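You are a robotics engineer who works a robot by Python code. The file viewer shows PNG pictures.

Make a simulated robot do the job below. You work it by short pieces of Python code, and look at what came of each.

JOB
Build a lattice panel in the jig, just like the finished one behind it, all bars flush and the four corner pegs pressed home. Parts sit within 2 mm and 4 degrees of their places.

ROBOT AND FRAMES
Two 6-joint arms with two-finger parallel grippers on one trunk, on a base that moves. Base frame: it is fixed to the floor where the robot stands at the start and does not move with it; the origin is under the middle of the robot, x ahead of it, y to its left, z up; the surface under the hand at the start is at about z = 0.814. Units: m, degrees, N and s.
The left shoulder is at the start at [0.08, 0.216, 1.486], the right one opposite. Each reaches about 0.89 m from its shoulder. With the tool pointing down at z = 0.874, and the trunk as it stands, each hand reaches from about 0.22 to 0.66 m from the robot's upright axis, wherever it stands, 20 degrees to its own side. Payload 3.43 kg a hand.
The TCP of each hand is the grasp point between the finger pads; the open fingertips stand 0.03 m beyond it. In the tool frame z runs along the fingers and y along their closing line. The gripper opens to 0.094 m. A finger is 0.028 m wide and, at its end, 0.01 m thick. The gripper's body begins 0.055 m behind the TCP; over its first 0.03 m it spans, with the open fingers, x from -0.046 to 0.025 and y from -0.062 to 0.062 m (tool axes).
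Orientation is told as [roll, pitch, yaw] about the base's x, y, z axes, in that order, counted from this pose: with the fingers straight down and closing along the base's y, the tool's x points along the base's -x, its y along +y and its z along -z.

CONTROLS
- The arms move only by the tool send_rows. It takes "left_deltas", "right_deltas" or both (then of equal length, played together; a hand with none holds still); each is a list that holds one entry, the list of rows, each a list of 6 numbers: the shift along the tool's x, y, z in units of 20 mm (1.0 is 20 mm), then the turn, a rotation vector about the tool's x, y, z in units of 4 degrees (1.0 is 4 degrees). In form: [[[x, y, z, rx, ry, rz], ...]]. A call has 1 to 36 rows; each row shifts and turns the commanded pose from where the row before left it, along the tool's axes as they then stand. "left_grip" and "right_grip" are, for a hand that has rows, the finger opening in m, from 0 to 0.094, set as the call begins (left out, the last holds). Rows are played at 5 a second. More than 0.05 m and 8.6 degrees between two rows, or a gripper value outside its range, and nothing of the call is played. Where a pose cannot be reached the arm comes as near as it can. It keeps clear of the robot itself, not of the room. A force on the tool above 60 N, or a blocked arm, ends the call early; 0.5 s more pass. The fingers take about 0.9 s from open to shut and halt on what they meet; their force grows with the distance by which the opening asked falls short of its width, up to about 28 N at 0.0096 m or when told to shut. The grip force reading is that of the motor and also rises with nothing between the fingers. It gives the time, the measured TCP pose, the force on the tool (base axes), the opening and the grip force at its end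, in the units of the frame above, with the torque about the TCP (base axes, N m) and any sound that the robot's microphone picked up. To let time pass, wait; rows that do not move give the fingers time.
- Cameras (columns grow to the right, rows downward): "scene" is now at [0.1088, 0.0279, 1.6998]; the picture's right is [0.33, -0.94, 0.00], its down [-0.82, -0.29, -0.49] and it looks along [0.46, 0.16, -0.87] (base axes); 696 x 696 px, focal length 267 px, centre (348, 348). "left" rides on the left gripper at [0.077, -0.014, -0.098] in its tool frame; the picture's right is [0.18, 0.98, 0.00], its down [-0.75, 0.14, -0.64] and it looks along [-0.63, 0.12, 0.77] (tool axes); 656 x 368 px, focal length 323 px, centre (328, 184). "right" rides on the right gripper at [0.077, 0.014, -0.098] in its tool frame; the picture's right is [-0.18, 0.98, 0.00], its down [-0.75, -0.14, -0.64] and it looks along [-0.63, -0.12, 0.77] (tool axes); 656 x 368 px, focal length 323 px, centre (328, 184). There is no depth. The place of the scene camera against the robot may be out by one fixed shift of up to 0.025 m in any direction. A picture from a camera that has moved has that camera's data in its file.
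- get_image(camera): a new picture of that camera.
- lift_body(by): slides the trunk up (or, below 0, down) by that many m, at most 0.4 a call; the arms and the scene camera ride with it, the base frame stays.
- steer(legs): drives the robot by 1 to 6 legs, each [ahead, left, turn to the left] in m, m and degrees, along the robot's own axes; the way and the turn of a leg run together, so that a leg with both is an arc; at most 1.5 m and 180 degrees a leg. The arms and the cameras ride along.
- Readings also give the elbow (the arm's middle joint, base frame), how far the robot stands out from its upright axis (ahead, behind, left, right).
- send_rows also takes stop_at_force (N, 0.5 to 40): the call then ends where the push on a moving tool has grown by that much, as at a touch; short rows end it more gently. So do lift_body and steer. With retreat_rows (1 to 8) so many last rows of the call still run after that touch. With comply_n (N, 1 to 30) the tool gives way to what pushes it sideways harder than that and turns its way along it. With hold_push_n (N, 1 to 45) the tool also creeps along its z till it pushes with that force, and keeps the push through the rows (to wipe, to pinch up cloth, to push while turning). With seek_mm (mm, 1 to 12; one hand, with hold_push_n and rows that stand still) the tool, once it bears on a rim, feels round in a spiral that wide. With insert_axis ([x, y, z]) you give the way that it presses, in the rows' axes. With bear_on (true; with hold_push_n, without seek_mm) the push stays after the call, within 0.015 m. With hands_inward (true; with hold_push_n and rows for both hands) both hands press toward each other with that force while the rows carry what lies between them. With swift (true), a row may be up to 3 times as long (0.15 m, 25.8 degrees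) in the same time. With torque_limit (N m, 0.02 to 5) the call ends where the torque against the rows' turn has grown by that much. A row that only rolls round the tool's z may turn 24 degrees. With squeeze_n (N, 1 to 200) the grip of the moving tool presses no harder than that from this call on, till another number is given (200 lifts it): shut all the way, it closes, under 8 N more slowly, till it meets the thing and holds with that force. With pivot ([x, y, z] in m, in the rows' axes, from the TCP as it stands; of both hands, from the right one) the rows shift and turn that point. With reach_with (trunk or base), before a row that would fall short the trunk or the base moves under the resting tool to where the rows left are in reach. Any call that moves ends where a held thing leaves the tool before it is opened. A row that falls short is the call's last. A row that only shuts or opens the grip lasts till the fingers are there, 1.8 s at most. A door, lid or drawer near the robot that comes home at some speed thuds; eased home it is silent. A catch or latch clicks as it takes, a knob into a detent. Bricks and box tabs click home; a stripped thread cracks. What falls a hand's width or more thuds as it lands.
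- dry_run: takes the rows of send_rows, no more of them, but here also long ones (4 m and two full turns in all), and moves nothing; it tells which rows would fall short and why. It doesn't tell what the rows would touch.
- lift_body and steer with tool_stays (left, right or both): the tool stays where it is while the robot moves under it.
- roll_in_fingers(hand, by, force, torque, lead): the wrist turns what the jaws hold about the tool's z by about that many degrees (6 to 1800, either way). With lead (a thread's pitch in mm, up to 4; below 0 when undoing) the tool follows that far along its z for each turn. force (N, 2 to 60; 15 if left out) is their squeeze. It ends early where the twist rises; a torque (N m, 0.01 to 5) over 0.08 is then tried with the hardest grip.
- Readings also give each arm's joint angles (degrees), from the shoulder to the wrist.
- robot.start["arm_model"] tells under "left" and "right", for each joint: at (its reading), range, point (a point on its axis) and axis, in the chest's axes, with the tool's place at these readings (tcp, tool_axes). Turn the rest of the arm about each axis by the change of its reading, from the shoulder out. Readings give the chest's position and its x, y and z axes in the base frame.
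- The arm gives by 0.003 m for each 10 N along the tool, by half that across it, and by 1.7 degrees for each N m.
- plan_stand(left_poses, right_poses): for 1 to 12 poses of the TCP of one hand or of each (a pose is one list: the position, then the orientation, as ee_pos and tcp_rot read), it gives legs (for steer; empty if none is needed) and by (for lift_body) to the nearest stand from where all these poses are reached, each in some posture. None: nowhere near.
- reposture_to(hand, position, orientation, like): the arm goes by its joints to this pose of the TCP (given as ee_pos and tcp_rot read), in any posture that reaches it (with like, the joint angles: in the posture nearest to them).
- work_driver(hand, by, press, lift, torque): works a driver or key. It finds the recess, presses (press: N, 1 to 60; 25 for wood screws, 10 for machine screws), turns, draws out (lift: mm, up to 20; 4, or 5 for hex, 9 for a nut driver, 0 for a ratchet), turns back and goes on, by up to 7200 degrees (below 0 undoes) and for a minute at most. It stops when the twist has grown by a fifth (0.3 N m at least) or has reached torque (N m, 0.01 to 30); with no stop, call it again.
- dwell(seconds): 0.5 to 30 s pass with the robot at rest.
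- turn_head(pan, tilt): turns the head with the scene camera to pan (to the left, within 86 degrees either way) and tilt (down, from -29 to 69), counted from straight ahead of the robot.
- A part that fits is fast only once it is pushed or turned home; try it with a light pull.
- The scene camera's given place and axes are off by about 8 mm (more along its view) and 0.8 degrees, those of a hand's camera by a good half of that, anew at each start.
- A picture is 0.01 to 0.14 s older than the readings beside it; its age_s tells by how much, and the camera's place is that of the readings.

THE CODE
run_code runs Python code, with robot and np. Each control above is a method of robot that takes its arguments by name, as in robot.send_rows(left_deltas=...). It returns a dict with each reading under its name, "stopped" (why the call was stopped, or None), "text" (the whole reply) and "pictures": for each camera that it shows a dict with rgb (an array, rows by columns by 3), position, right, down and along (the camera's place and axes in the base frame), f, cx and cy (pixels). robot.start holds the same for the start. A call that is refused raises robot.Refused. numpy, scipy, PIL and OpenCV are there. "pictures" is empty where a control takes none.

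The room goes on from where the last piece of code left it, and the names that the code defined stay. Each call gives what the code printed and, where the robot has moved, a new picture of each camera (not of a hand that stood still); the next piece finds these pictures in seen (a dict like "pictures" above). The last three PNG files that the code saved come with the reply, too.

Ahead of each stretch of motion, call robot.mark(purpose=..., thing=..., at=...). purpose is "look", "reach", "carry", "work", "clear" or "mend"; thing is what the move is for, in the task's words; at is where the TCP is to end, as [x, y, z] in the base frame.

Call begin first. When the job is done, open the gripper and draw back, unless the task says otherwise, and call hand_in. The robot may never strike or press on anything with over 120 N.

Request:
begin()

```text
The code runs in /workdir/runs/start0.
time: 0.0
left_ee_pos: [0.511, 0.3825, 1.0488]
left_tcp_rot: [0.0, 0.1, 0.0]
left_force: [0.1, -0.4, 0.3]
left_ft_torque: [0.0, 0.03, 0.0]
left_gripper_width: 0.0941
left_grip_force: 0.2
left_joint angles: [21.2, 19.7, 0.0, 94.4, 0.0, -114.1, -21.1]
left_elbow: [0.2287, 0.2744, 1.1571]
right_ee_pos: [0.6155, -0.1293, 1.0199]
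right_tcp_rot: [-0.1, -0.1, 0.0]
right_force: [0.2, -0.3, 0.0]
right_ft_torque: [0.0, 0.0, -0.03]
right_gripper_width: 0.0939
right_grip_force: 0.0
right_joint angles: [-9.2, 32.2, 0.0, 69.2, 0.0, -101.4, 9.2]
right_elbow: [0.3006, -0.1794, 1.2009]
trunk travel left (down, up): [-0.818, 0.022]
robot x, y, heading: [-0.0025, 0.0023, 0.2]
stands out: [0.663, 0.332, 0.444, 0.304]
chest position: [-0.0001, -0.001, 1.486]
chest axes: [[1.0, 0.0, -0.0003], [0.0, 1.0, -0.0001], [0.0003, 0.0001, 1.0]]
head pan, tilt: [19.5, 60.8]
at 0 s; pictures: scene, right, left
```

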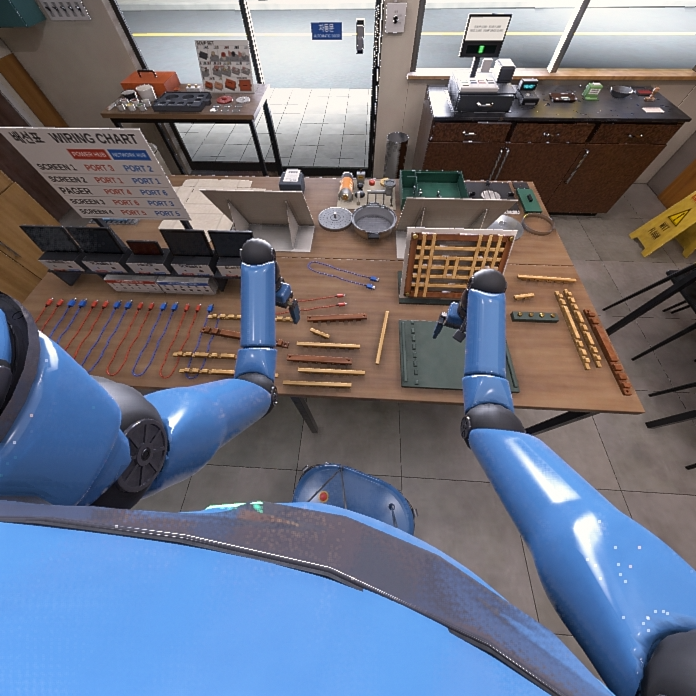

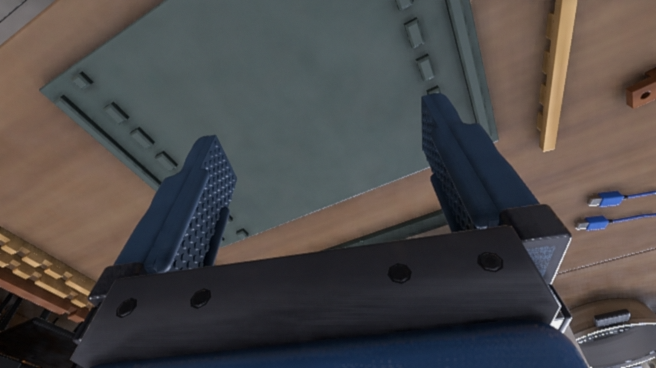

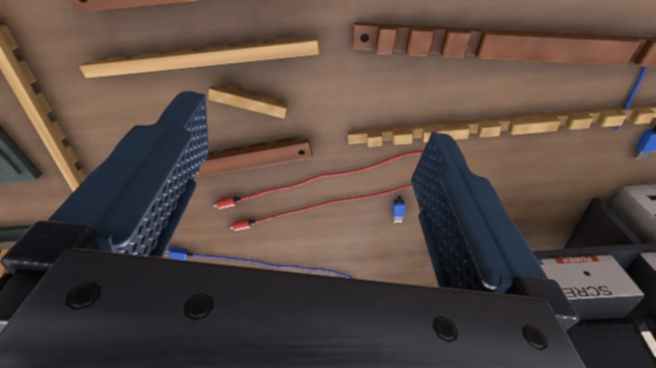

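```python
from PIL import Image
import cv2, json
print(robot.start.keys())
P=robot.start['pictures']
for k,v in P.items():
    print(k,{a:(b if a!='rgb' else b.shape) for a,b in v.items()})
def crop(p,x0,y0,x1,y1,s,name):
    im=Image.fromarray(p['rgb'] if isinstance(p,dict) else p).crop((x0,y0,x1,y1)).resize((int((x1-x0)*s),int((y1-y0)*s)),Image.BICUBIC)
    im.save(name)
crop(P['scene'],380,200,660,420,4,'a.png')
crop(P['scene'],160,240,420,410,4,'b.png')
print(json.dumps(robot.start['arm_model'],default=str))
print([m for m in dir(robot) if not m.startswith('_')])
```

```text
dict_keys(['stopped', 'text', 'time', 'left_ee_pos', 'left_tcp_rot', 'left_force', 'left_ft_torque', 'left_gripper_width', 'left_grip_force', 'left_joint angles', 'left_elbow', 'right_ee_pos', 'right_tcp_rot', 'right_force', 'right_ft_torque', 'right_gripper_width', 'right_grip_force', 'right_joint angles', 'right_elbow', 'trunk travel left (down, up)', 'robot x, y, heading', 'stands out', 'chest position', 'chest axes', 'head pan, tilt', 'pictures', 'arm_model'])
scene {'position': array([0.1088, 0.0279, 1.6998]), 'right': array([ 0.3336, -0.9427,  0.    ]), 'down': array([-0.8229, -0.2912, -0.4879]), 'along': array([ 0.46  ,  0.1628, -0.8729]), 'f': 267.4, 'cx': 348.0, 'cy': 348.0, 'age_s': 0.039, 'rgb': (696, 696, 3)}
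right {'position': array([ 0.5393, -0.1143,  1.1191]), 'right': array([ 1.841e-01,  9.829e-01, -4.000e-04]), 'down': array([ 0.7542, -0.141 ,  0.6413]), 'along': array([ 0.6303, -0.1182, -0.7672]), 'f': 322.9, 'cx': 328.0, 'cy': 184.0, 'age_s': 0.045, 'rgb': (368, 656, 3)}
left {'position': array([0.4324, 0.3681, 1.1459]), 'right': array([-1.836e-01,  9.830e-01,  4.000e-04]), 'down': array([0.7547, 0.1406, 0.6409]), 'along': array([ 0.6299,  0.118 , -0.7677]), 'f': 322.9, 'cx': 328.0, 'cy': 184.0, 'age_s': 0.029, 'rgb': (368, 656, 3)}
{"left": {"at": [21.15, 19.72, 0.0, 94.39, 0.0, -114.11, -21.15], "range": [[-107.0, 107.0], [-66.0, 124.0], [0.0, 0.0], [2.0, 147.0], [-164.0, 164.0], [-115.0, 115.0], [-172.0, 172.0]], "point": [[0.0796, 0.2155, 0.1021], [0.0796, 0.2155, 0.0002], [0.1138, 0.2288, -0.1021], [0.2263, 0.2723, -0.3284], [0.3269, 0.3112, -0.3206], [0.5106, 0.3823, -0.2324], [0.5107, 0.3823, -0.3024]], "axis": [[-0.0003, -0.0001, 1.0], [0.3608, -0.9326, 0.0], [0.0, 0.0, 0.0], [0.3608, -0.9326, 0.0], [-0.8511, -0.3293, -0.4088], [0.3609, -0.9326, 0.0], [-0.0003, -0.0001, 1.0]], "slides": [false, false, false, false, false, false, false], "tcp": [0.5107, 0.3823, -0.4374], "tool_axes": [[-1.0, -0.0001, -0.0003], [-0.0001, 1.0, 0.0001], [0.0003, 0.0001, -1.0]]}, "right": {"at": [-9.16, 32.22, 0.0, 69.22, 0.0, -101.43, 9.16], "range": [[-107.0, 107.0], [-66.0, 124.0], [0.0, 0.0], [2.0, 147.0], [-164.0, 164.0], [-115.0, 115.0], [-172.0, 172.0]], "point": [[0.0796, -0.2157, 0.1021], [0.0796, -0.2157, 0.0002], [0.1368, -0.2065, -0.0918], [0.3013, -0.18, -0.2866], [0.4069, -0.1629, -0.3027], [0.6159, -0.1293, -0.2599], [0.6159, -0.1293, -0.3299]], "axis": [[0.0003, 0.0001, -1.0], [0.1592, -0.9873, 0.0], [0.0, 0.0, 0.0], [0.1592, -0.9873, 0.0], [0.9676, 0.156, 0.1985], [0.1591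, -0.9873, 0.0001], [0.0003, 0.0, -1.0]], "slides": [false, false, false, false, false, false, false], "tcp": [0.6159, -0.1293, -0.4649], "tool_axes": [[-1.0, 0.0001, -0.0003], [0.0001, 1.0, 0.0], [0.0003, 0.0, -1.0]]}}
['Refused', 'start']
at 0 s; pictures: a.png, b.png
```

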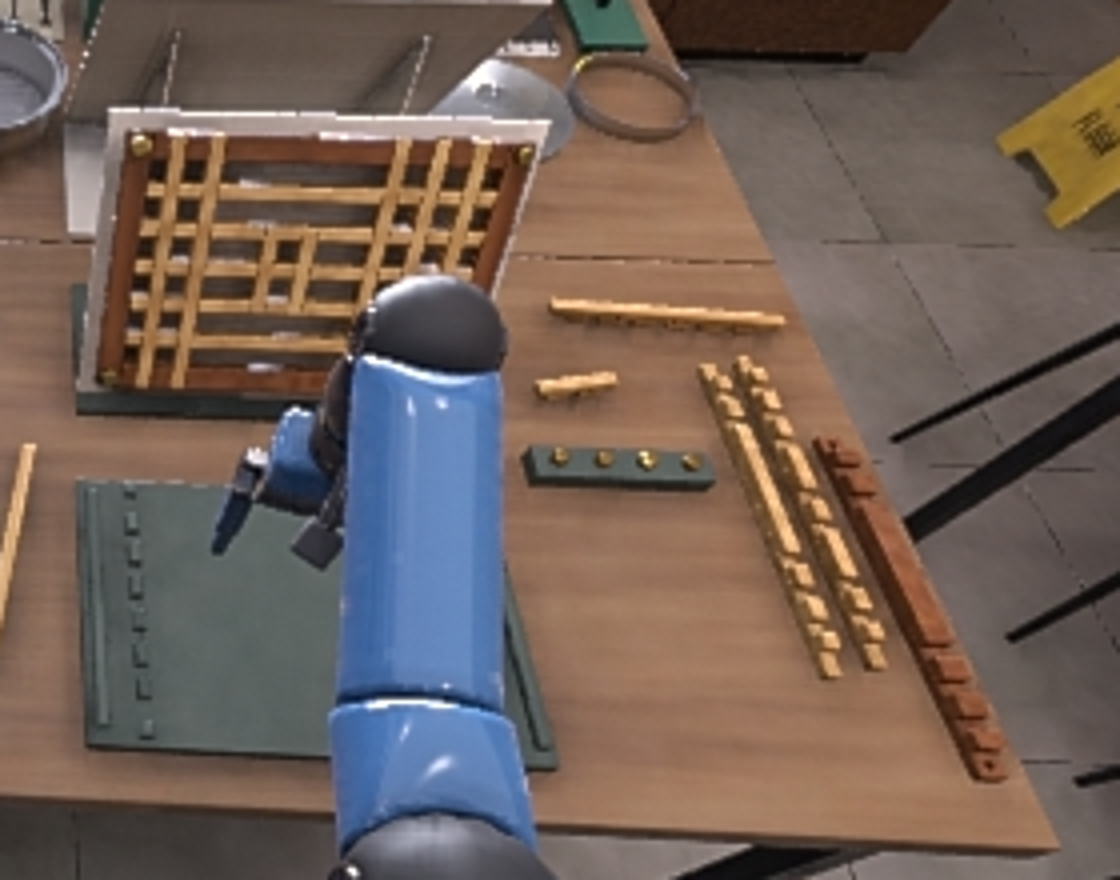

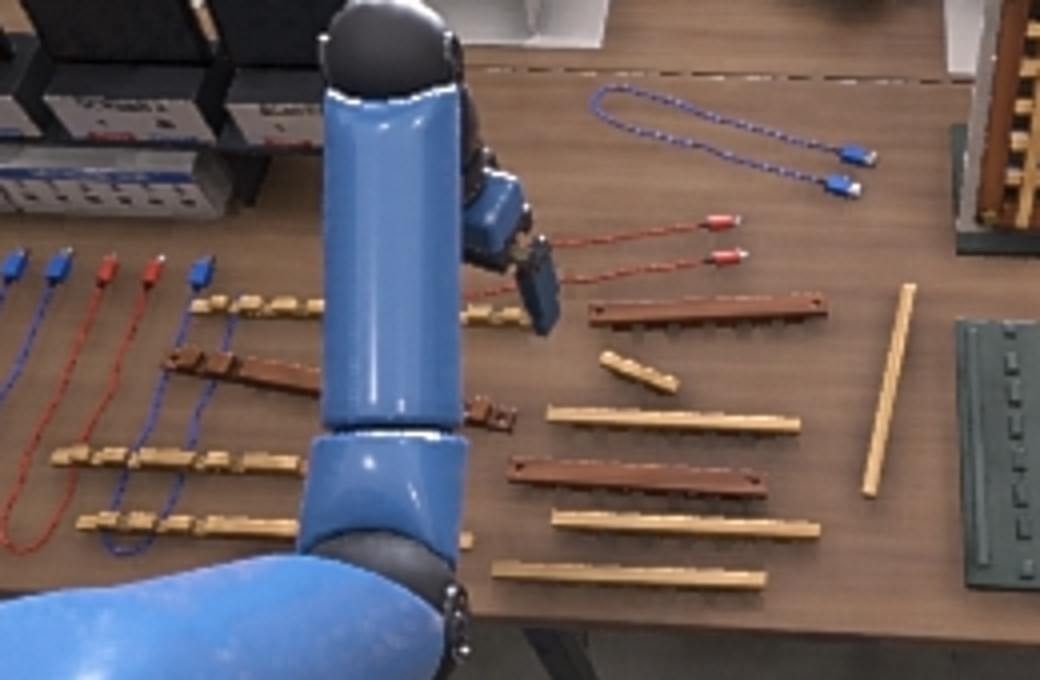

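```python
from scipy.spatial.transform import Rotation as Rot
def ray(p,u,v):
    d=p['along']+p['right']*(u-p['cx'])/p['f']+p['down']*(v-p['cy'])/p['f']
    return d
def bp(p,u,v,z):
    d=ray(p,u,v); t=(z-p['position'][2])/d[2]
    return p['position']+t*d
def proj(p,X):
    X=np.asarray(X,float)-p['position']
    zz=X@p['along']
    return np.stack([p['cx']+p['f']*(X@p['right'])/zz,p['cy']+p['f']*(X@p['down'])/zz],-1)
def ortho(p,c,ang,w,h,res,z,grid=0.05,name=None):
    # top view centred on c; picture up = direction ang (deg), picture right = ang-90
    a=np.radians(ang); fw=np.array([np.cos(a),np.sin(a),0]); rt=np.array([np.sin(a),-np.cos(a),0])
    W=int(w/res);H=int(h/res)
    uu,vv=np.meshgrid((np.arange(W)-W/2)*res,(H/2-np.arange(H))*res)
    X=np.array([c[0],c[1],z])+uu[...,None]*rt+vv[...,None]*fw
    q=proj(p,X).astype(np.float32)
    ok=((X-p['position'])@p['along'])>0.01
    q[~ok]=-10
    im=cv2.remap(p['rgb'],q[...,0],q[...,1],cv2.INTER_CUBIC)
    if name: Image.fromarray(im).save(name)
    return im
im=ortho(P['scene'],(0.55,0.1),19.5,1.8,0.9,0.0012,0.814,name='a.png')
for uv in [(100,388),(643,412),(402,386),(519,392),(399,320)]:
    print(uv,bp(P['scene'],*uv,0.814))
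```

```text
(100, 388) [0.1345591  0.95833457 0.814     ]
(643, 412) [ 0.67364143 -0.81961311  0.814     ]
(402, 386) [ 0.49464459 -0.03692534  0.814     ]
(519, 392) [ 0.60870079 -0.4255694   0.814     ]
(399, 320) [0.76607417 0.042446   0.814     ]
at 0 s; pictures: a.png
```

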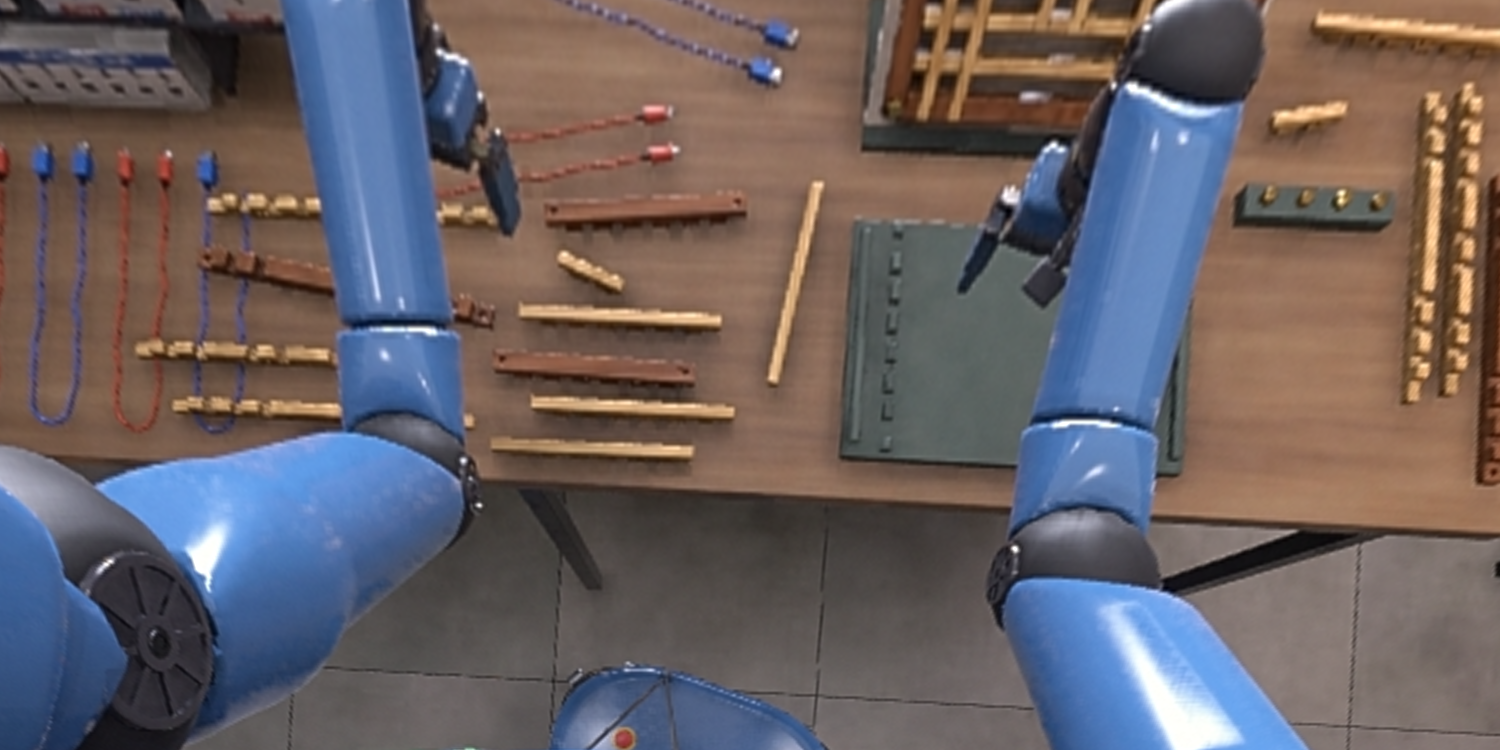

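```python
TH=16.9
def UV(X,th=None):
    a=np.radians(TH if th is None else th); X=np.asarray(X,float)
    return np.stack([X[...,0]*np.sin(a)-X[...,1]*np.cos(a), X[...,0]*np.cos(a)+X[...,1]*np.sin(a)],-1)
def XY(u,v,z=None):
    a=np.radians(TH)
    x=u*np.sin(a)+v*np.cos(a); y=-u*np.cos(a)+v*np.sin(a)
    return np.array([x,y] if z is None else [x,y,z])
def otab(p,u0,u1,v0,v1,res,z,name=None,grid=0.05):
    im=ortho(p,XY((u0+u1)/2,(v0+v1)/2),TH,u1-u0,v1-v0,res,z).copy()
    if grid:
        for u in np.arange(np.ceil(u0/grid)*grid,u1,grid):
            x=int(round((u-u0)/res)); cv2.line(im,(x,0),(x,8),(255,255,0),1); cv2.putText(im,'%.2f'%u,(x-14,20),0,0.38,(255,255,0),1)
        for v in np.arange(np.ceil(v0/grid)*grid,v1,grid):
            y=int(round((v1-v)/res)); cv2.line(im,(0,y),(8,y),(255,255,0),1); cv2.putText(im,'%.2f'%v,(10,y+4),0,0.38,(255,255,0),1)
    if name: Image.fromarray(im).save(name)
    return im
otab(P['left'],-0.65,0.2,0.5,0.95,0.0006,0.826,'a.png')
otab(P['right'],0.05,0.7,0.45,0.95,0.0006,0.822,'b.png')
otab(P['scene'],0.1,1.1,0.38,1.15,0.0008,0.822,'c.png')
for z in (0.15,0.25,0.35): print(z,bp(P['scene'],335,463,z),bp(P['scene'],414,520,z),bp(P['scene'],295,495,z))
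print('legs',UV(bp(P['scene'],316,431,0)),UV(bp(P['scene'],528,432,0)),UV(bp(P['scene'],590,413,0.78)))
```

```text
0.15 [0.23745148 0.14727009 0.15      ] [ 0.12580944 -0.30797086  0.15      ] [0.02934764 0.28535498 0.15      ]
0.25 [0.22915031 0.1395678  0.25      ] [ 0.12471191 -0.28629898  0.25      ] [0.03447426 0.26874284 0.25      ]
0.35 [0.22084915 0.13186551 0.35      ] [ 0.12361439 -0.26462709  0.35      ] [0.03960088 0.25213069 0.35      ]
legs [-0.20973112  0.46298965] [1.10280793 0.51625571] [0.83206564 0.40568483]
at 0 s; pictures: a.png, b.png, c.png
```

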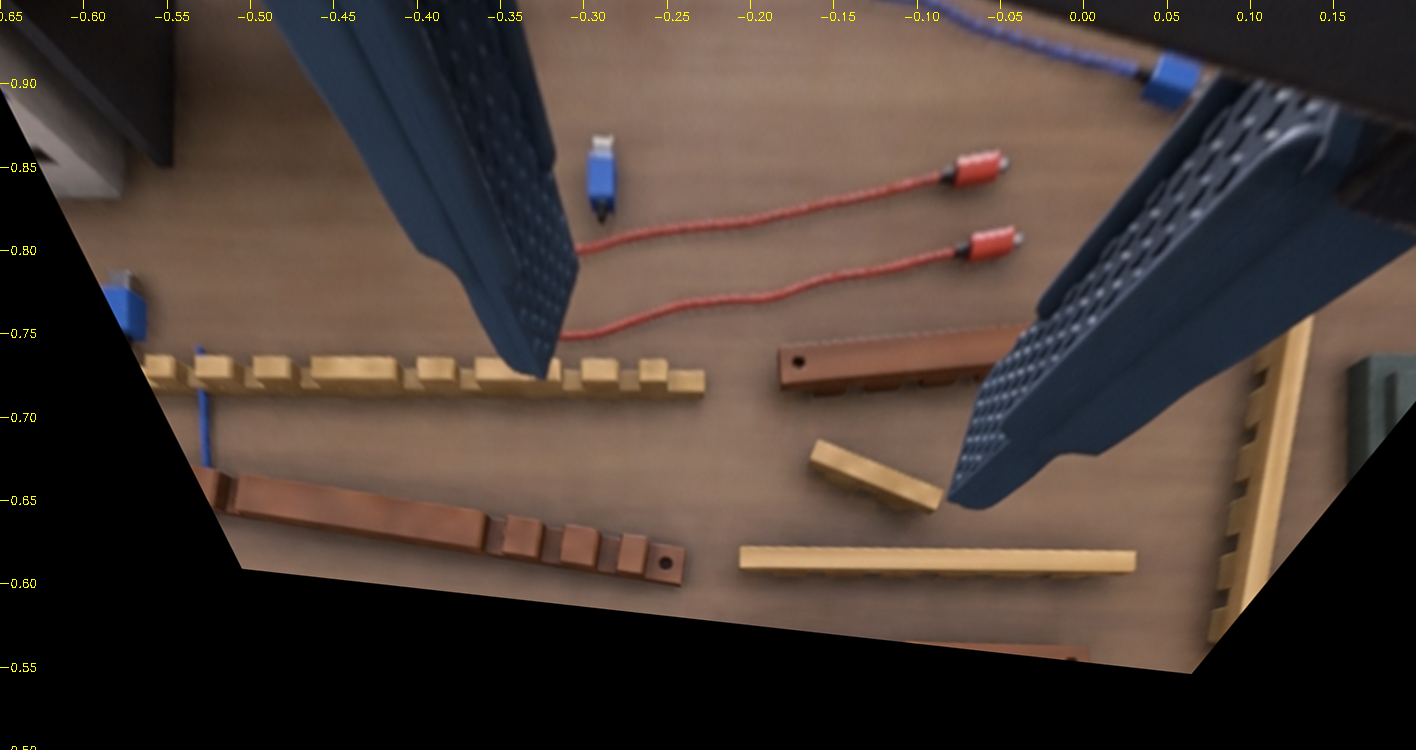

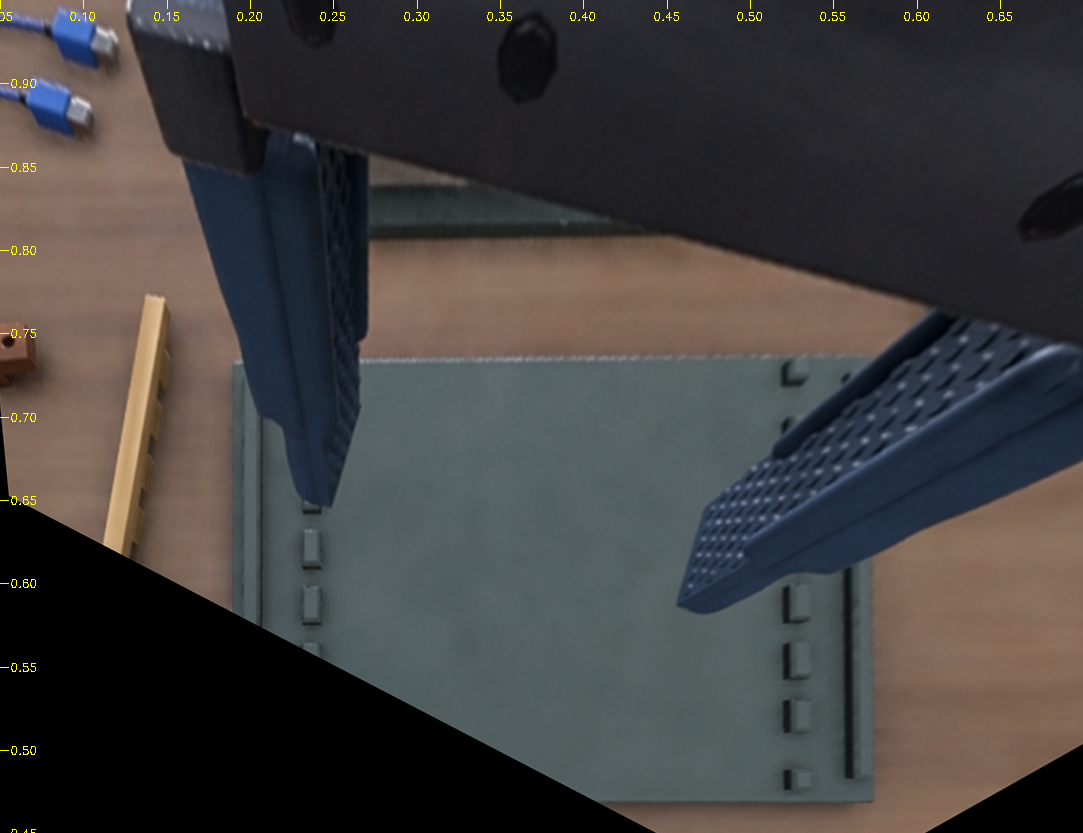

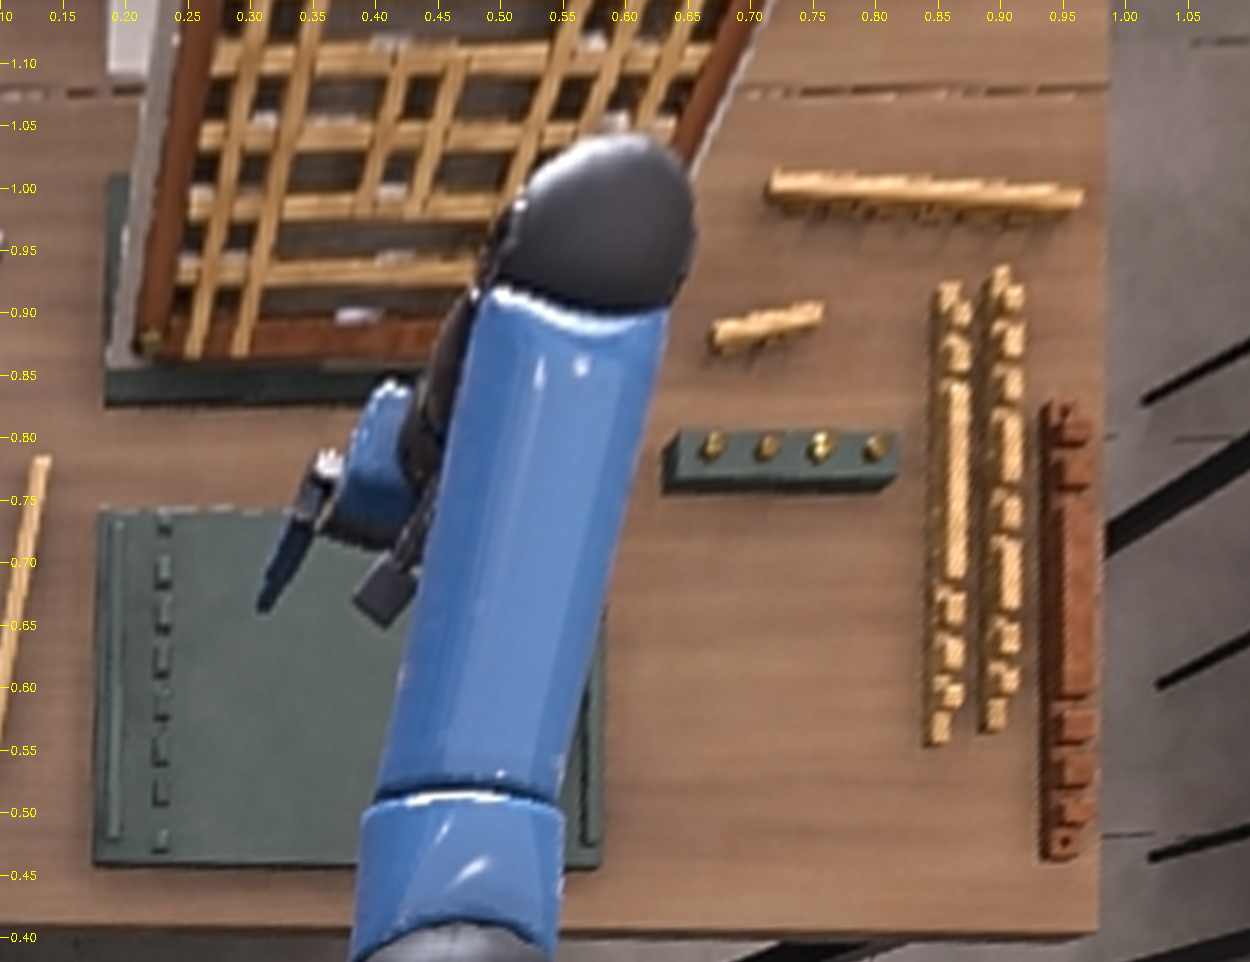

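```python
S=robot.start
for k in ['left_ee_pos','left_tcp_rot','left_joint angles','right_ee_pos','right_tcp_rot','right_joint angles','chest position','chest axes','robot x, y, heading','left_elbow']: print(k,S[k])
R0=np.diag([-1.,1,-1])
def Rtool(rpy): return Rot.from_euler('xyz',rpy,degrees=True).as_matrix()@R0
for h in ('left','right'):
    R=Rtool(S[h+'_tcp_rot']); p=P[h]
    print(h,R.T@(p['position']-np.array(S[h+'_ee_pos'])),R.T@p['right'],R.T@p['down'],R.T@p['along'])
def camtool(h,rgb):
    s=1 if h=='left' else -1
    r=np.array([0.1838*s,0.983,0]); a=np.array([-0.6301,0.118*s,0.7675]); d=np.cross(a,r)
    return dict(rgb=rgb,position=np.array([0.077,-0.014*s,-0.098]),right=r,down=d,along=a,f=322.9,cx=328.,cy=184.)
ims=[]
for h in ('left','right'):
    c=camtool(h,P[h]['rgb'])
    for y in (-0.047,0.047):
        xx,zz=np.meshgrid(np.arange(-0.03,0.03,0.0002),np.arange(-0.06,0.045,0.0002))
        X=np.stack([xx,np.full_like(xx,y),zz],-1); q=proj(c,X).astype(np.float32)
        im=cv2.remap(c['rgb'],q[...,0],q[...,1],cv2.INTER_CUBIC)
        im=(255*(im/255.)**0.6).astype(np.uint8)
        for x in (-0.014,0,0.014): cv2.line(im,(int((x+0.03)/0.0002),0),(int((x+0.03)/0.0002),20),(255,255,0),1);cv2.line(im,(int((x+0.03)/0.0002),500),(int((x+0.03)/0.0002),525),(255,255,0),1)
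        for z in (0,0.01,0.02,0.03): cv2.line(im,(0,int((z+0.06)/0.0002)),(20,int((z+0.06)/0.0002)),(255,255,0),1)
        ims.append(im)
Image.fromarray(np.hstack(ims)).save('a.png')
crop(P['right'],20,50,260,250,5,'b.png')
crop(P['right'],370,0,656,170,5,'c.png')
```

```text
left_ee_pos [0.511, 0.3825, 1.0488]
left_tcp_rot [0.0, 0.1, 0.0]
left_joint angles [21.2, 19.7, 0.0, 94.4, 0.0, -114.1, -21.1]
right_ee_pos [0.6155, -0.1293, 1.0199]
right_tcp_rot [-0.1, -0.1, 0.0]
right_joint angles [-9.2, 32.2, 0.0, 69.2, 0.0, -101.4, 9.2]
chest position [-0.0001, -0.001, 1.486]
chest axes [[1.0, 0.0, -0.0003], [0.0, 1.0, -0.0001], [0.0003, 0.0001, 1.0]]
robot x, y, heading [-0.0025, 0.0023, 0.2]
left_elbow [0.2287, 0.2744, 1.1571]
left [ 0.07876935 -0.0144     -0.09696267] [ 1.83600418e-01  9.83000000e-01 -7.95571028e-05] [-0.75358027  0.1406     -0.64221622] [-0.63123893  0.118       0.76659945]
right [ 0.07602675  0.01482661 -0.09935887] [-0.18409902  0.98289976 -0.00099417] [-0.75531813 -0.14211677 -0.63973563] [-0.62896002 -0.11685889  0.76850404]
at 0 s; pictures: a.png, b.png, c.png
```

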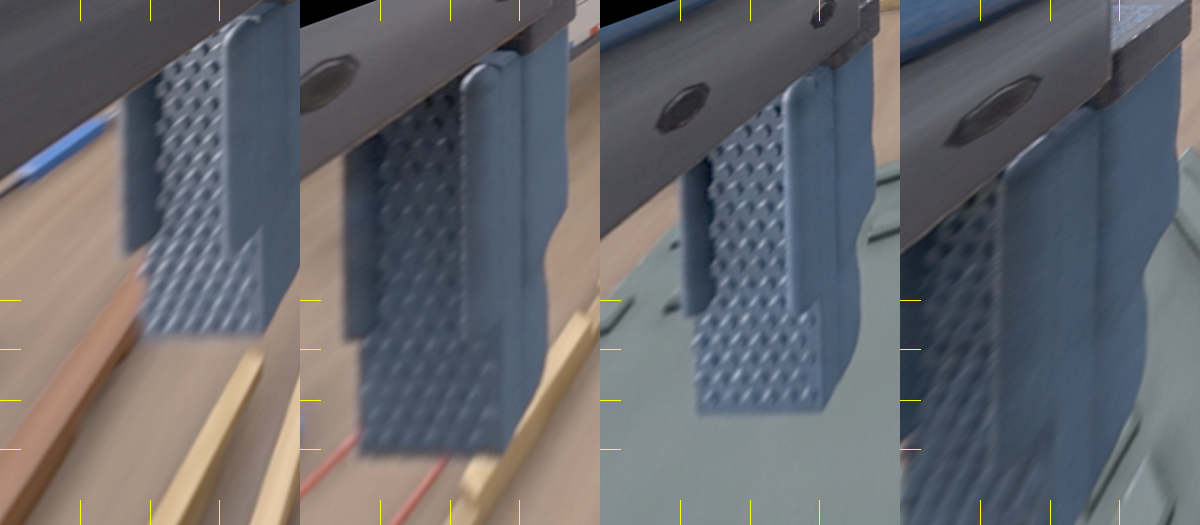

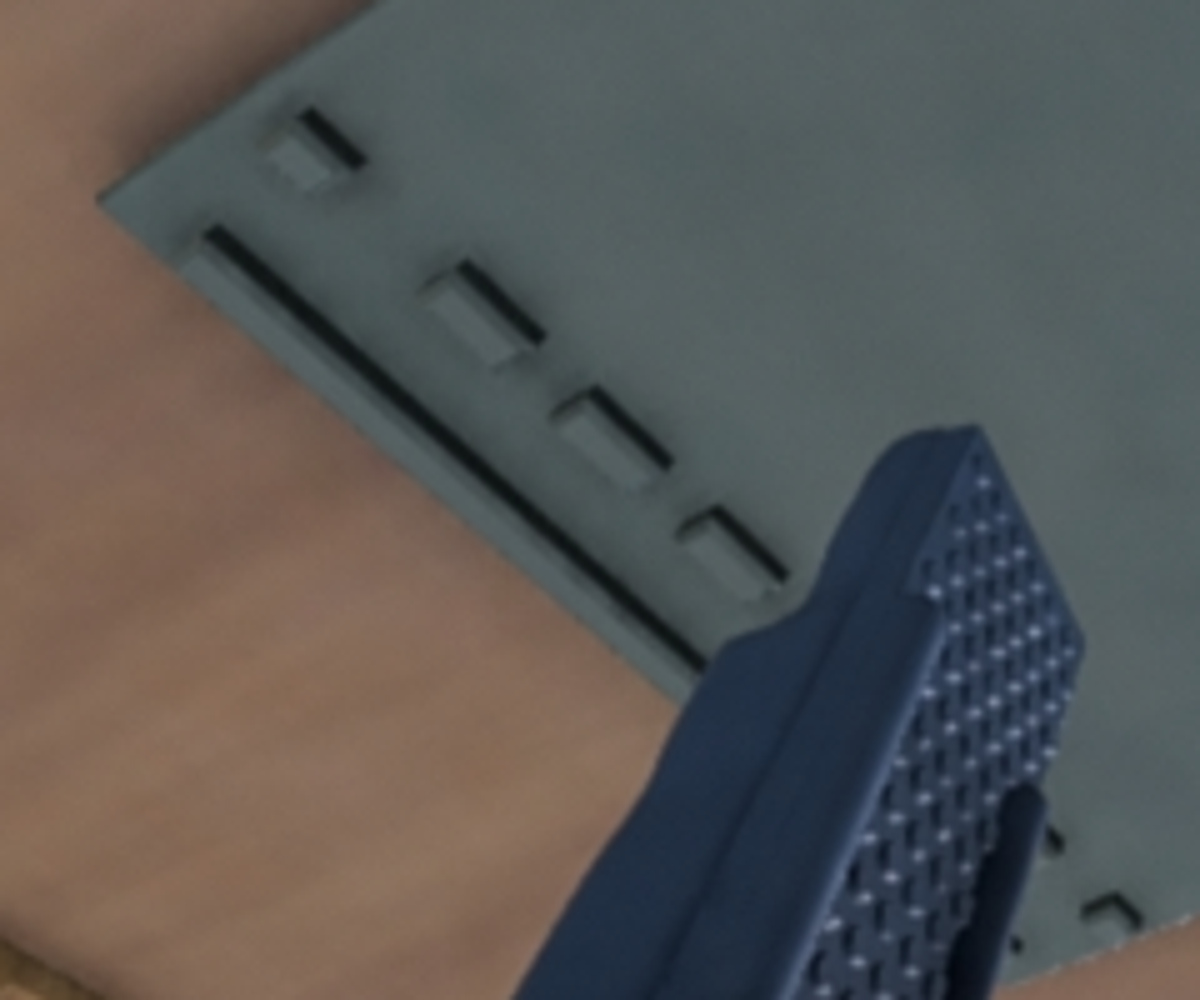

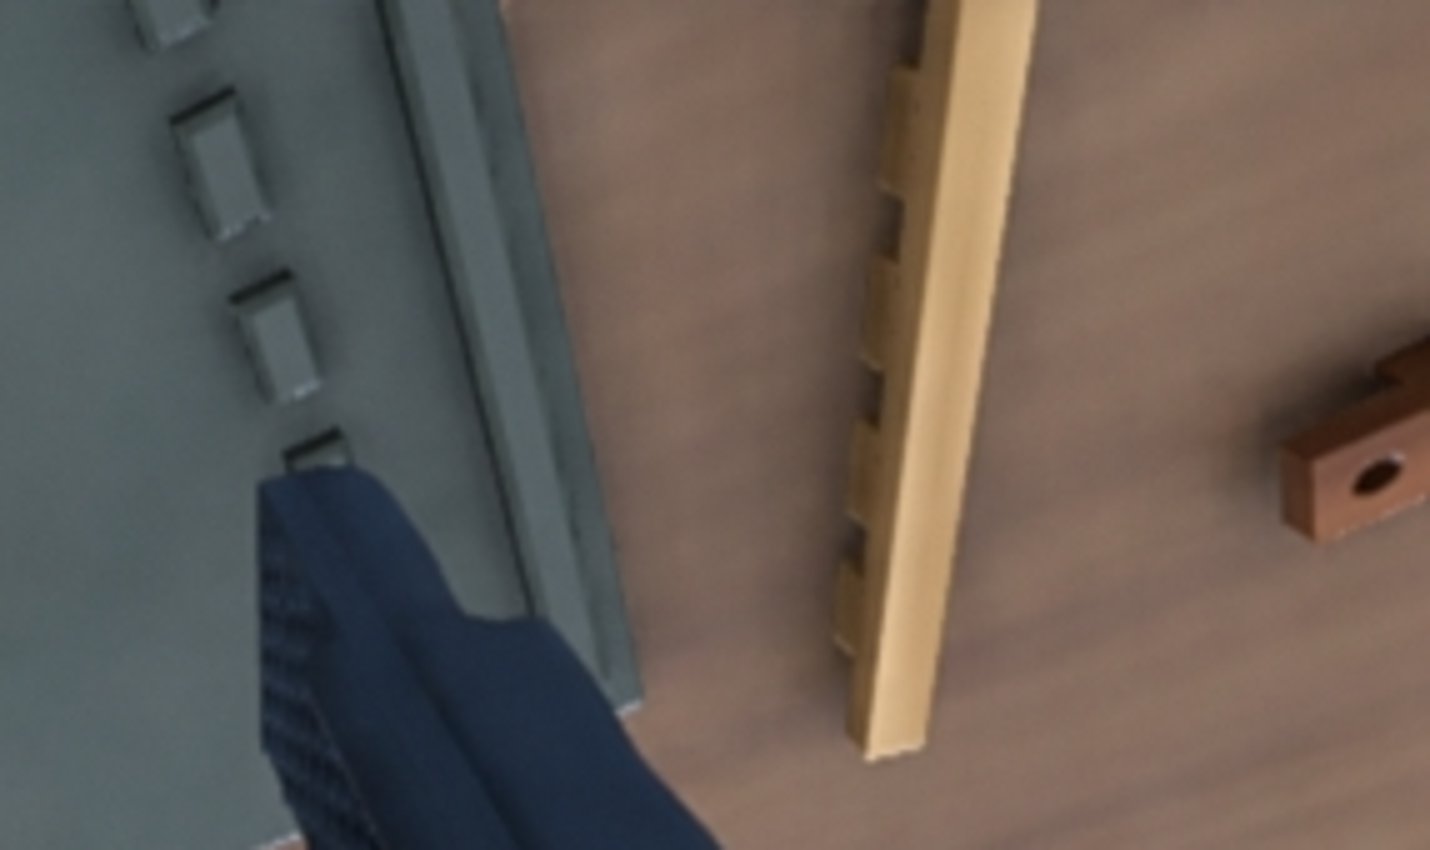

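```python
import pickle, time, copy
AM=S['arm_model']
def fk(h,q,rd):
    m=AM[h]; p=np.array(m['tcp']); R=np.array(m['tool_axes']).T
    for i in range(6,-1,-1):
        ax=np.array(m['axis'][i]); n=np.linalg.norm(ax)
        if n<0.5: continue
        Q=Rot.from_rotvec(ax/n*np.radians(q[i]-m['at'][i])).as_matrix(); c=np.array(m['point'][i])
        p=c+Q@(p-c); R=Q@R
    return p,R   # chest frame
def orth(R):
    u,s,vt=np.linalg.svd(R); return u@vt
def Ryaw(yaw): return Rtool([0,0,yaw])
def yawof(R): return np.degrees(np.arctan2(-R[1,0],-R[0,0]))
def rows_from(p0,R0_,poses):
    rows=[];p=np.array(p0);R=R0_
    for pp,RR in poses:
        d=R.T@(pp-p)/0.02; w=np.degrees(Rot.from_matrix(R.T@RR).as_rotvec())/4
        rows.append([float(x) for x in (*d,*w)]); p=pp;R=RR
    return rows
def test_stance(h,u0,v0,hd,zs,targets):
    # targets (u,v,z,yaw rel. table); mapped to the robot as it stands at the start
    p=np.array(S[h+'_ee_pos']);R=Ryaw(0); out=[]
    for (u,v,z,yw) in targets:
        d=XY(u,v)-XY(u0,v0); a=np.radians(-(TH+hd))
        q=np.array([d[0]*np.cos(a)-d[1]*np.sin(a),d[0]*np.sin(a)+d[1]*np.cos(a),z+1.486-zs])
        y=yw-hd
        poses=[(p+(q-p)*t,Ryaw(y*t)) for t in np.linspace(0,1,25)[1:]]
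        r=robot.dry_run(**{h+'_deltas':[rows_from(p,R,poses)]})
        sh=np.array([0.08,0.216 if h=='left' else -0.216])
        print((u,v,z,yw),'r=%.3f az=%.0f'%(np.linalg.norm(q[:2]-sh),np.degrees(np.arctan2(*(q[:2]-sh)[::-1]))),r['text'][:400].replace('\n',' | '))
test_stance('left',0.16,0.19,0,1.39,[(-0.41,0.725,0.84,90),(-0.42,0.635,0.84,-90),(-0.5,0.555,0.84,90),(0.38,0.495,0.845,-90),(0.38,0.495,0.93,-90),(0.38,0.495,0.845,90),(0.38,0.6,0.845,-90)])
```

```text
(-0.41, 0.725, 0.84, 90) r=0.576 az=38 every row is in reach
(-0.42, 0.635, 0.84, -90) r=0.515 az=45 every row is in reach
(-0.5, 0.555, 0.84, 90) r=0.528 az=57 every row is in reach
(0.38, 0.495, 0.845, -90) r=0.491 az=-63 left hand would fall short: row 19, 20, 21, 22, 23, 24 (row 19: the arm would meet the other arm; short by 0.009 m and 1.0 degrees; no clear posture reaches the last pose from here; it does with the base -0.141 m ahead and -0.141 to the left; with reach_with the robot looks for a place from which the rows are in reach)
(0.38, 0.495, 0.93, -90) r=0.491 az=-63 left hand would fall short: row 2, 4, 7, 20, 21, 22, 23, 24 (row 2: joint 5 at its end (1 is at the shoulder); short by 0.009 m and 1.0 degrees; no clear posture reaches the last pose from here; it does with the base -0.2 m ahead and 0.0 to the left and the trunk moved by -0.15; with reach_with the robot looks for a place from which the rows are in reach)
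(0.38, 0.495, 0.845, 90) r=0.491 az=-63 left hand would fall short: row 19, 20, 21, 22, 23, 24 (row 19: the arm would meet the other arm; short by 0.009 m and 1.0 degrees; no clear posture reaches the last pose from here; it does with the base -0.141 m ahead and -0.141 to the left; with reach_with the robot looks for a place from which the rows are in reach)
(0.38, 0.6, 0.845, -90) r=0.547 az=-53 left hand would fall short: row 19, 20, 21, 22, 23, 24 (row 19: the arm would meet the other arm; short by 0.016 m and 2.0 degrees; no clear posture reaches the last pose from here; it does with the base 0.0 m ahead and -0.2 to the left; with reach_with the robot looks for a place from which the rows are in reach)
at 0 s; pictures: scene
```

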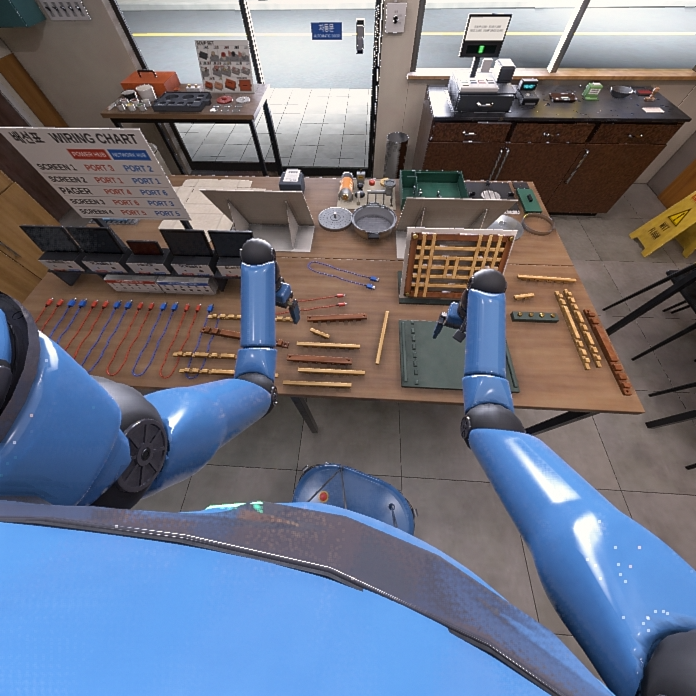

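```python
LOG=[]; PICS=[]; ST={}; CMD={}; GRIP={'left':0.094,'right':0.094}
def note_state(r):
    for k,v in r.items():
        if k not in('pictures','arm_model'): ST[k]=v
    LOG.append({k:v for k,v in r.items() if k not in('pictures','arm_model')})
def fkw(h,rd=None):
    rd=rd or ST
    p,R=fk(h,rd[h+'_joint angles'],rd); C=orth(np.array(rd['chest axes']).T)
    return np.array(rd['chest position'])+C@p, orth(C@R)
CAMT={h:camtool(h,None) for h in('left','right')}
def camR(p): return orth(np.stack([p['right'],p['down'],p['along']],1))
def add_pic(cam,p,tag=''):
    d=dict(p); d['cam']=cam; d['st']=copy.deepcopy(ST); d['tag']=tag; d['cmd']=copy.deepcopy(CMD); d['id']=len(PICS)
    PICS.append(d); return d
def snap(cam,tag=''):
    r=robot.get_image(camera=cam)
    return add_pic(cam,r['pictures'][cam],tag)
note_state(S)
for h in('left','right'):
    CMD[h]=(np.array(AM[h]['tcp'])+[-0.0001,0,1.486],Ryaw(0))
for k,v in P.items(): add_pic(k,v,'start')
def plan(h,wps,vmax=0.042,wmax=7.8,acc=3.0,blend=0.04,start=None,Rend=None,slow_end=0):
    # wps: list of (xyz, yaw) with yaw continuous from the present one; returns poses
    p0,Rs=start or CMD[h]; y0=yawof(Rs)
    pts=[np.array([*p0,y0])]+[np.array([*w[0],w[1]],float) for w in wps]
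    k=np.round((wps[0][2]-y0)/360) if len(wps[0])>2 else 0
    pts[0][3]+=360*k
    dense=[pts[0]]
    for i in range(1,len(pts)-1):
        a,b,c=pts[i-1],pts[i],pts[i+1]
        la=np.linalg.norm((b-a)[:3])+1e-9; lc=np.linalg.norm((c-b)[:3])+1e-9
        s=b+(a-b)*min(0.5,blend/la); e=b+(c-b)*min(0.5,blend/lc)
        for t in np.linspace(0,1,20): dense.append((1-t)**2*s+2*t*(1-t)*b+t*t*e)
    dense.append(pts[-1]); D=np.array(dense); d=np.diff(D,axis=0)
    seg=np.maximum(np.linalg.norm(d[:,:3],axis=1)/vmax,np.abs(d[:,3])/wmax)+1e-9
    s=np.concatenate([[0],np.cumsum(seg)]); L=s[-1]
    if L>=acc: T=L+acc; ta=acc
    else: T=2*np.sqrt(L*acc); ta=T/2
    n=max(2,int(np.ceil(T))); t=np.linspace(0,T,n+1)[1:]; vm=ta/acc
    ss=np.where(t<ta,0.5*t*t/acc,np.where(t>T-ta,L-0.5*(T-t)**2/acc,0.5*ta*ta/acc+vm*(t-ta)))
    Q=np.stack([np.interp(ss,s,D[:,j]) for j in range(4)],1)
    e0=Rot.from_matrix(Rs@Ryaw(y0).T).as_rotvec()
    e1=np.zeros(3) if Rend is None else np.asarray(Rend)
    return [(q[:3],Rot.from_rotvec(e0+(e1-e0)*min(1,x/L)).as_matrix()@Ryaw(q[3])) for q,x in zip(Q,ss)]
def report(h):
    pf,Rf=fkw(h); p,R=CMD[h]; e=np.array(ST[h+'_ee_pos'])
    print(h,'t=%.1f'%ST['time'],'cmd uvz',np.round([*UV(p),p[2]],4),'yaw %.2f'%(yawof(R)-TH),'| ee-cmd',np.round((e-p)*1e3,1),'fk-cmd',np.round((pf-p)*1e3,1),'rot',np.round(np.degrees(Rot.from_matrix(Rf@R.T).as_rotvec()),2),'F',ST[h+'_force'],'T',ST[h+'_ft_torque'],'w',ST[h+'_gripper_width'],ST[h+'_grip_force'],'q',ST[h+'_joint angles'],'chest',ST['chest position'],'stop:',ST['stopped'])
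def resync(h):
    pf,Rf=fkw(h); CMD[h]=((pf+np.array(ST[h+'_ee_pos']))/2,Rf)
def send(h,poses,grip=None,dry=False,quiet=False,**kw):
    rows=rows_from(*CMD[h],poses)
    if dry:
        r=robot.dry_run(**{h+'_deltas':[rows]}); print(len(rows),'rows:',r['text'][:600]); return r
    assert len(rows)<=36,len(rows)
    a={h+'_deltas':[rows]}
    if grip is not None: a[h+'_grip']=float(grip); GRIP[h]=grip
    r=robot.send_rows(**a,**kw); note_state(r); CMD[h]=poses[-1]
    if not quiet: report(h)
    if r['stopped'] or kw.get('hold_push_n') or kw.get('comply_n'):
        print(r['text'][:r['text'].find('time:')][:700]); 
    return r
ps=plan('right',[((0.56,-0.42,1.02),45),((0.36,-0.59,1.02),90)],blend=0.15)
r=send('right',ps,dry=True)
if 'every row' in r['text']:
    robot.mark(purpose='reach',thing='long bars right of the jig (ready pose, out of the left arm\'s way)',at=[0.36,-0.59,1.02])
    r=send('right',ps); print(r['text']); print(r['pictures'].keys())
    a=snap('right','park0'); b=snap('scene','park0')
    print(a['position'],a['right'],a['down'],a['along'])
```

```text
17 rows: every row is in reach
right t=3.8 cmd uvz [0.6692 0.1729 1.02  ] yaw 73.10 | ee-cmd [-1.   1.  -0.4] fk-cmd [-0.9 -0.1 -1. ] rot [ 0.23  0.05 -0.17] F [0.6, 0.1, 0.7] T [0.01, -0.05, 0.01] w 0.0939 0.1 q [53.2, 19.3, 0.0, 89.6, 0.1, -109.1, -143.0] chest [-0.0001, -0.0012, 1.486] stop: None
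time: 3.8
left_ee_pos: [0.5107, 0.3824, 1.0489]
left_tcp_rot: [0.0, 0.1, 0.0]
left_force: [-0.6, 0.0, -0.4]
left_ft_torque: [-0.01, 0.0, 0.03]
left_gripper_width: 0.0941
left_grip_force: 0.0
left_joint angles: [21.2, 19.7, 0.0, 94.4, 0.0, -114.1, -21.2]
left_elbow: [0.2229, 0.2706, 1.1588]
right_ee_pos: [0.359, -0.589, 1.0196]
right_tcp_rot: [0.0, -0.2, 89.8]
right_force: [0.6, 0.1, 0.7]
right_ft_torque: [0.01, -0.05, 0.01]
right_gripper_width: 0.0939
right_grip_force: 0.1
right_joint angles: [53.2, 19.3, 0.0, 89.6, 0.1, -109.1, -143.0]
right_elbow: [0.1708, -0.3425, 1.156]
right joints allow a turn about the tool's z of: [310.0, -20.0]
trunk travel left (down, up): [-0.818, 0.022]
robot x, y, heading: [-0.0025, 0.0023, 0.2]
stands out: [0.562, 0.332, 0.444, 0.694]
chest position: [-0.0001, -0.0012, 1.486]
chest axes: [[1.0, 0.0, -0.0003], [0.0, 1.0, 0.0001], [0.0003, -0.0001, 1.0]]
head pan, tilt: [19.5, 60.8]
dict_keys([])
[ 0.3449 -0.6671  1.117 ] [-9.822e-01  1.880e-01 -2.000e-04] [0.1436 0.7506 0.6448] [ 0.1213  0.6333 -0.7643]
at 4 s; pictures: scene, right
```

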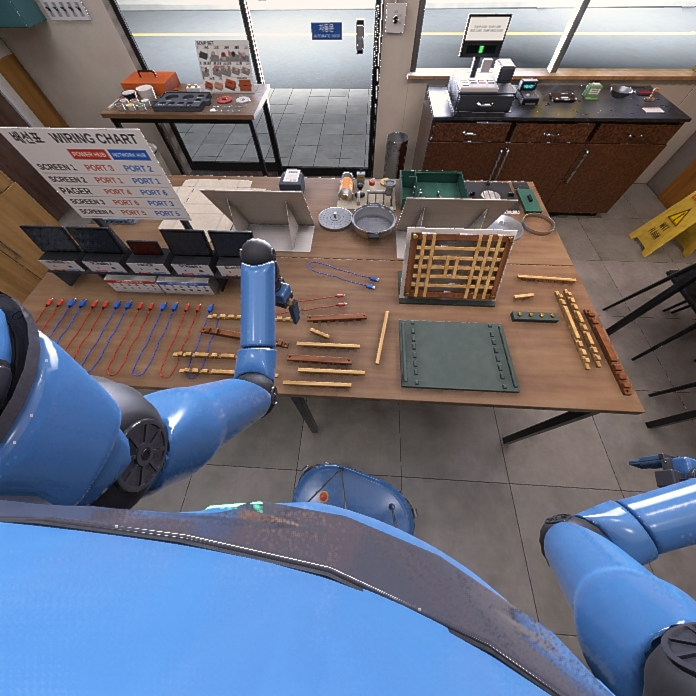

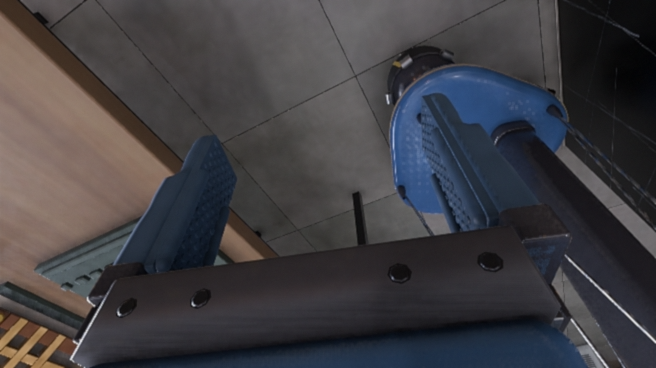

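```python
test_stance('left',0.16,0.19,0,1.39,[(0.38,0.495,0.845,-90),(0.38,0.495,0.91,-90),(0.38,0.495,0.845,90),(0.38,0.6,0.845,-90),(0.38,0.6,0.93,-90)])
sc=[snap('scene')['rgb'].astype(float) for i in range(6)]
avg=dict(PICS[-1]); avg['rgb']=np.clip(np.mean(sc,0),0,255).astype(np.uint8)
crop(avg,390,215,530,315,8,'a.png')
p=PICS[3]; print(p['cam'])
for uv in [(495,135),(530,128),(600,260),(655,250)]:
    d=ray(p,*uv); t=(0-p['position'][1])/d[1]; print(uv,p['position']+t*d)
```

```text
(0.38, 0.495, 0.845, -90) r=0.491 az=-63 left hand would fall short: row 22, 23, 24 (row 22: the arm would meet the robot's body; short by 0.008 m and 1.0 degrees; no clear posture reaches the last pose from here; it does with the base -0.071 m ahead and -0.071 to the left; it does with the tool turned by [-11.0, 11.0, 0.0] degrees about the base axes; with reach_with the robot looks for a place from which the rows are in reach)
(0.38, 0.495, 0.91, -90) r=0.491 az=-63 left hand would fall short: row 3, 7 (row 3: joint 5 at its end (1 is at the shoulder); short by 0.027 m and 4.0 degrees; no clear posture reaches the last pose from here; it does with the base -0.1 m ahead and 0.0 to the left; it does with the tool turned by [-11.0, 11.0, 0.0] degrees about the base axes; with reach_with the robot looks for a place from which the rows are in reach)
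(0.38, 0.495, 0.845, 90) r=0.491 az=-63 left hand would fall short: row 22, 23, 24 (row 22: the arm would meet the robot's body; short by 0.008 m and 1.0 degrees; no clear posture reaches the last pose from here; it does with the base -0.071 m ahead and -0.071 to the left; it does with the tool turned by [-11.0, 11.0, 0.0] degrees about the base axes; with reach_with the robot looks for a place from which the rows are in reach)
(0.38, 0.6, 0.845, -90) r=0.547 az=-53 every row is in reach
(0.38, 0.6, 0.93, -90) r=0.547 az=-53 left hand would fall short: row 3 (row 3: joint 5 at its end (1 is at the shoulder); short by 0.009 m and 1.0 degrees; another posture of the arm reaches the last pose; with reach_with the robot looks for a place from which the rows are in reach)
right
(495, 135) [-9.70075305e-02 -1.11022302e-16  1.84171563e-01]
(530, 128) [-0.2118457   0.          0.17529612]
(600, 260) [-0.11824055  0.          0.69489783]
(655, 250) [-0.23133691  0.          0.6850326 ]
at 4 s; pictures: scene, a.png
```

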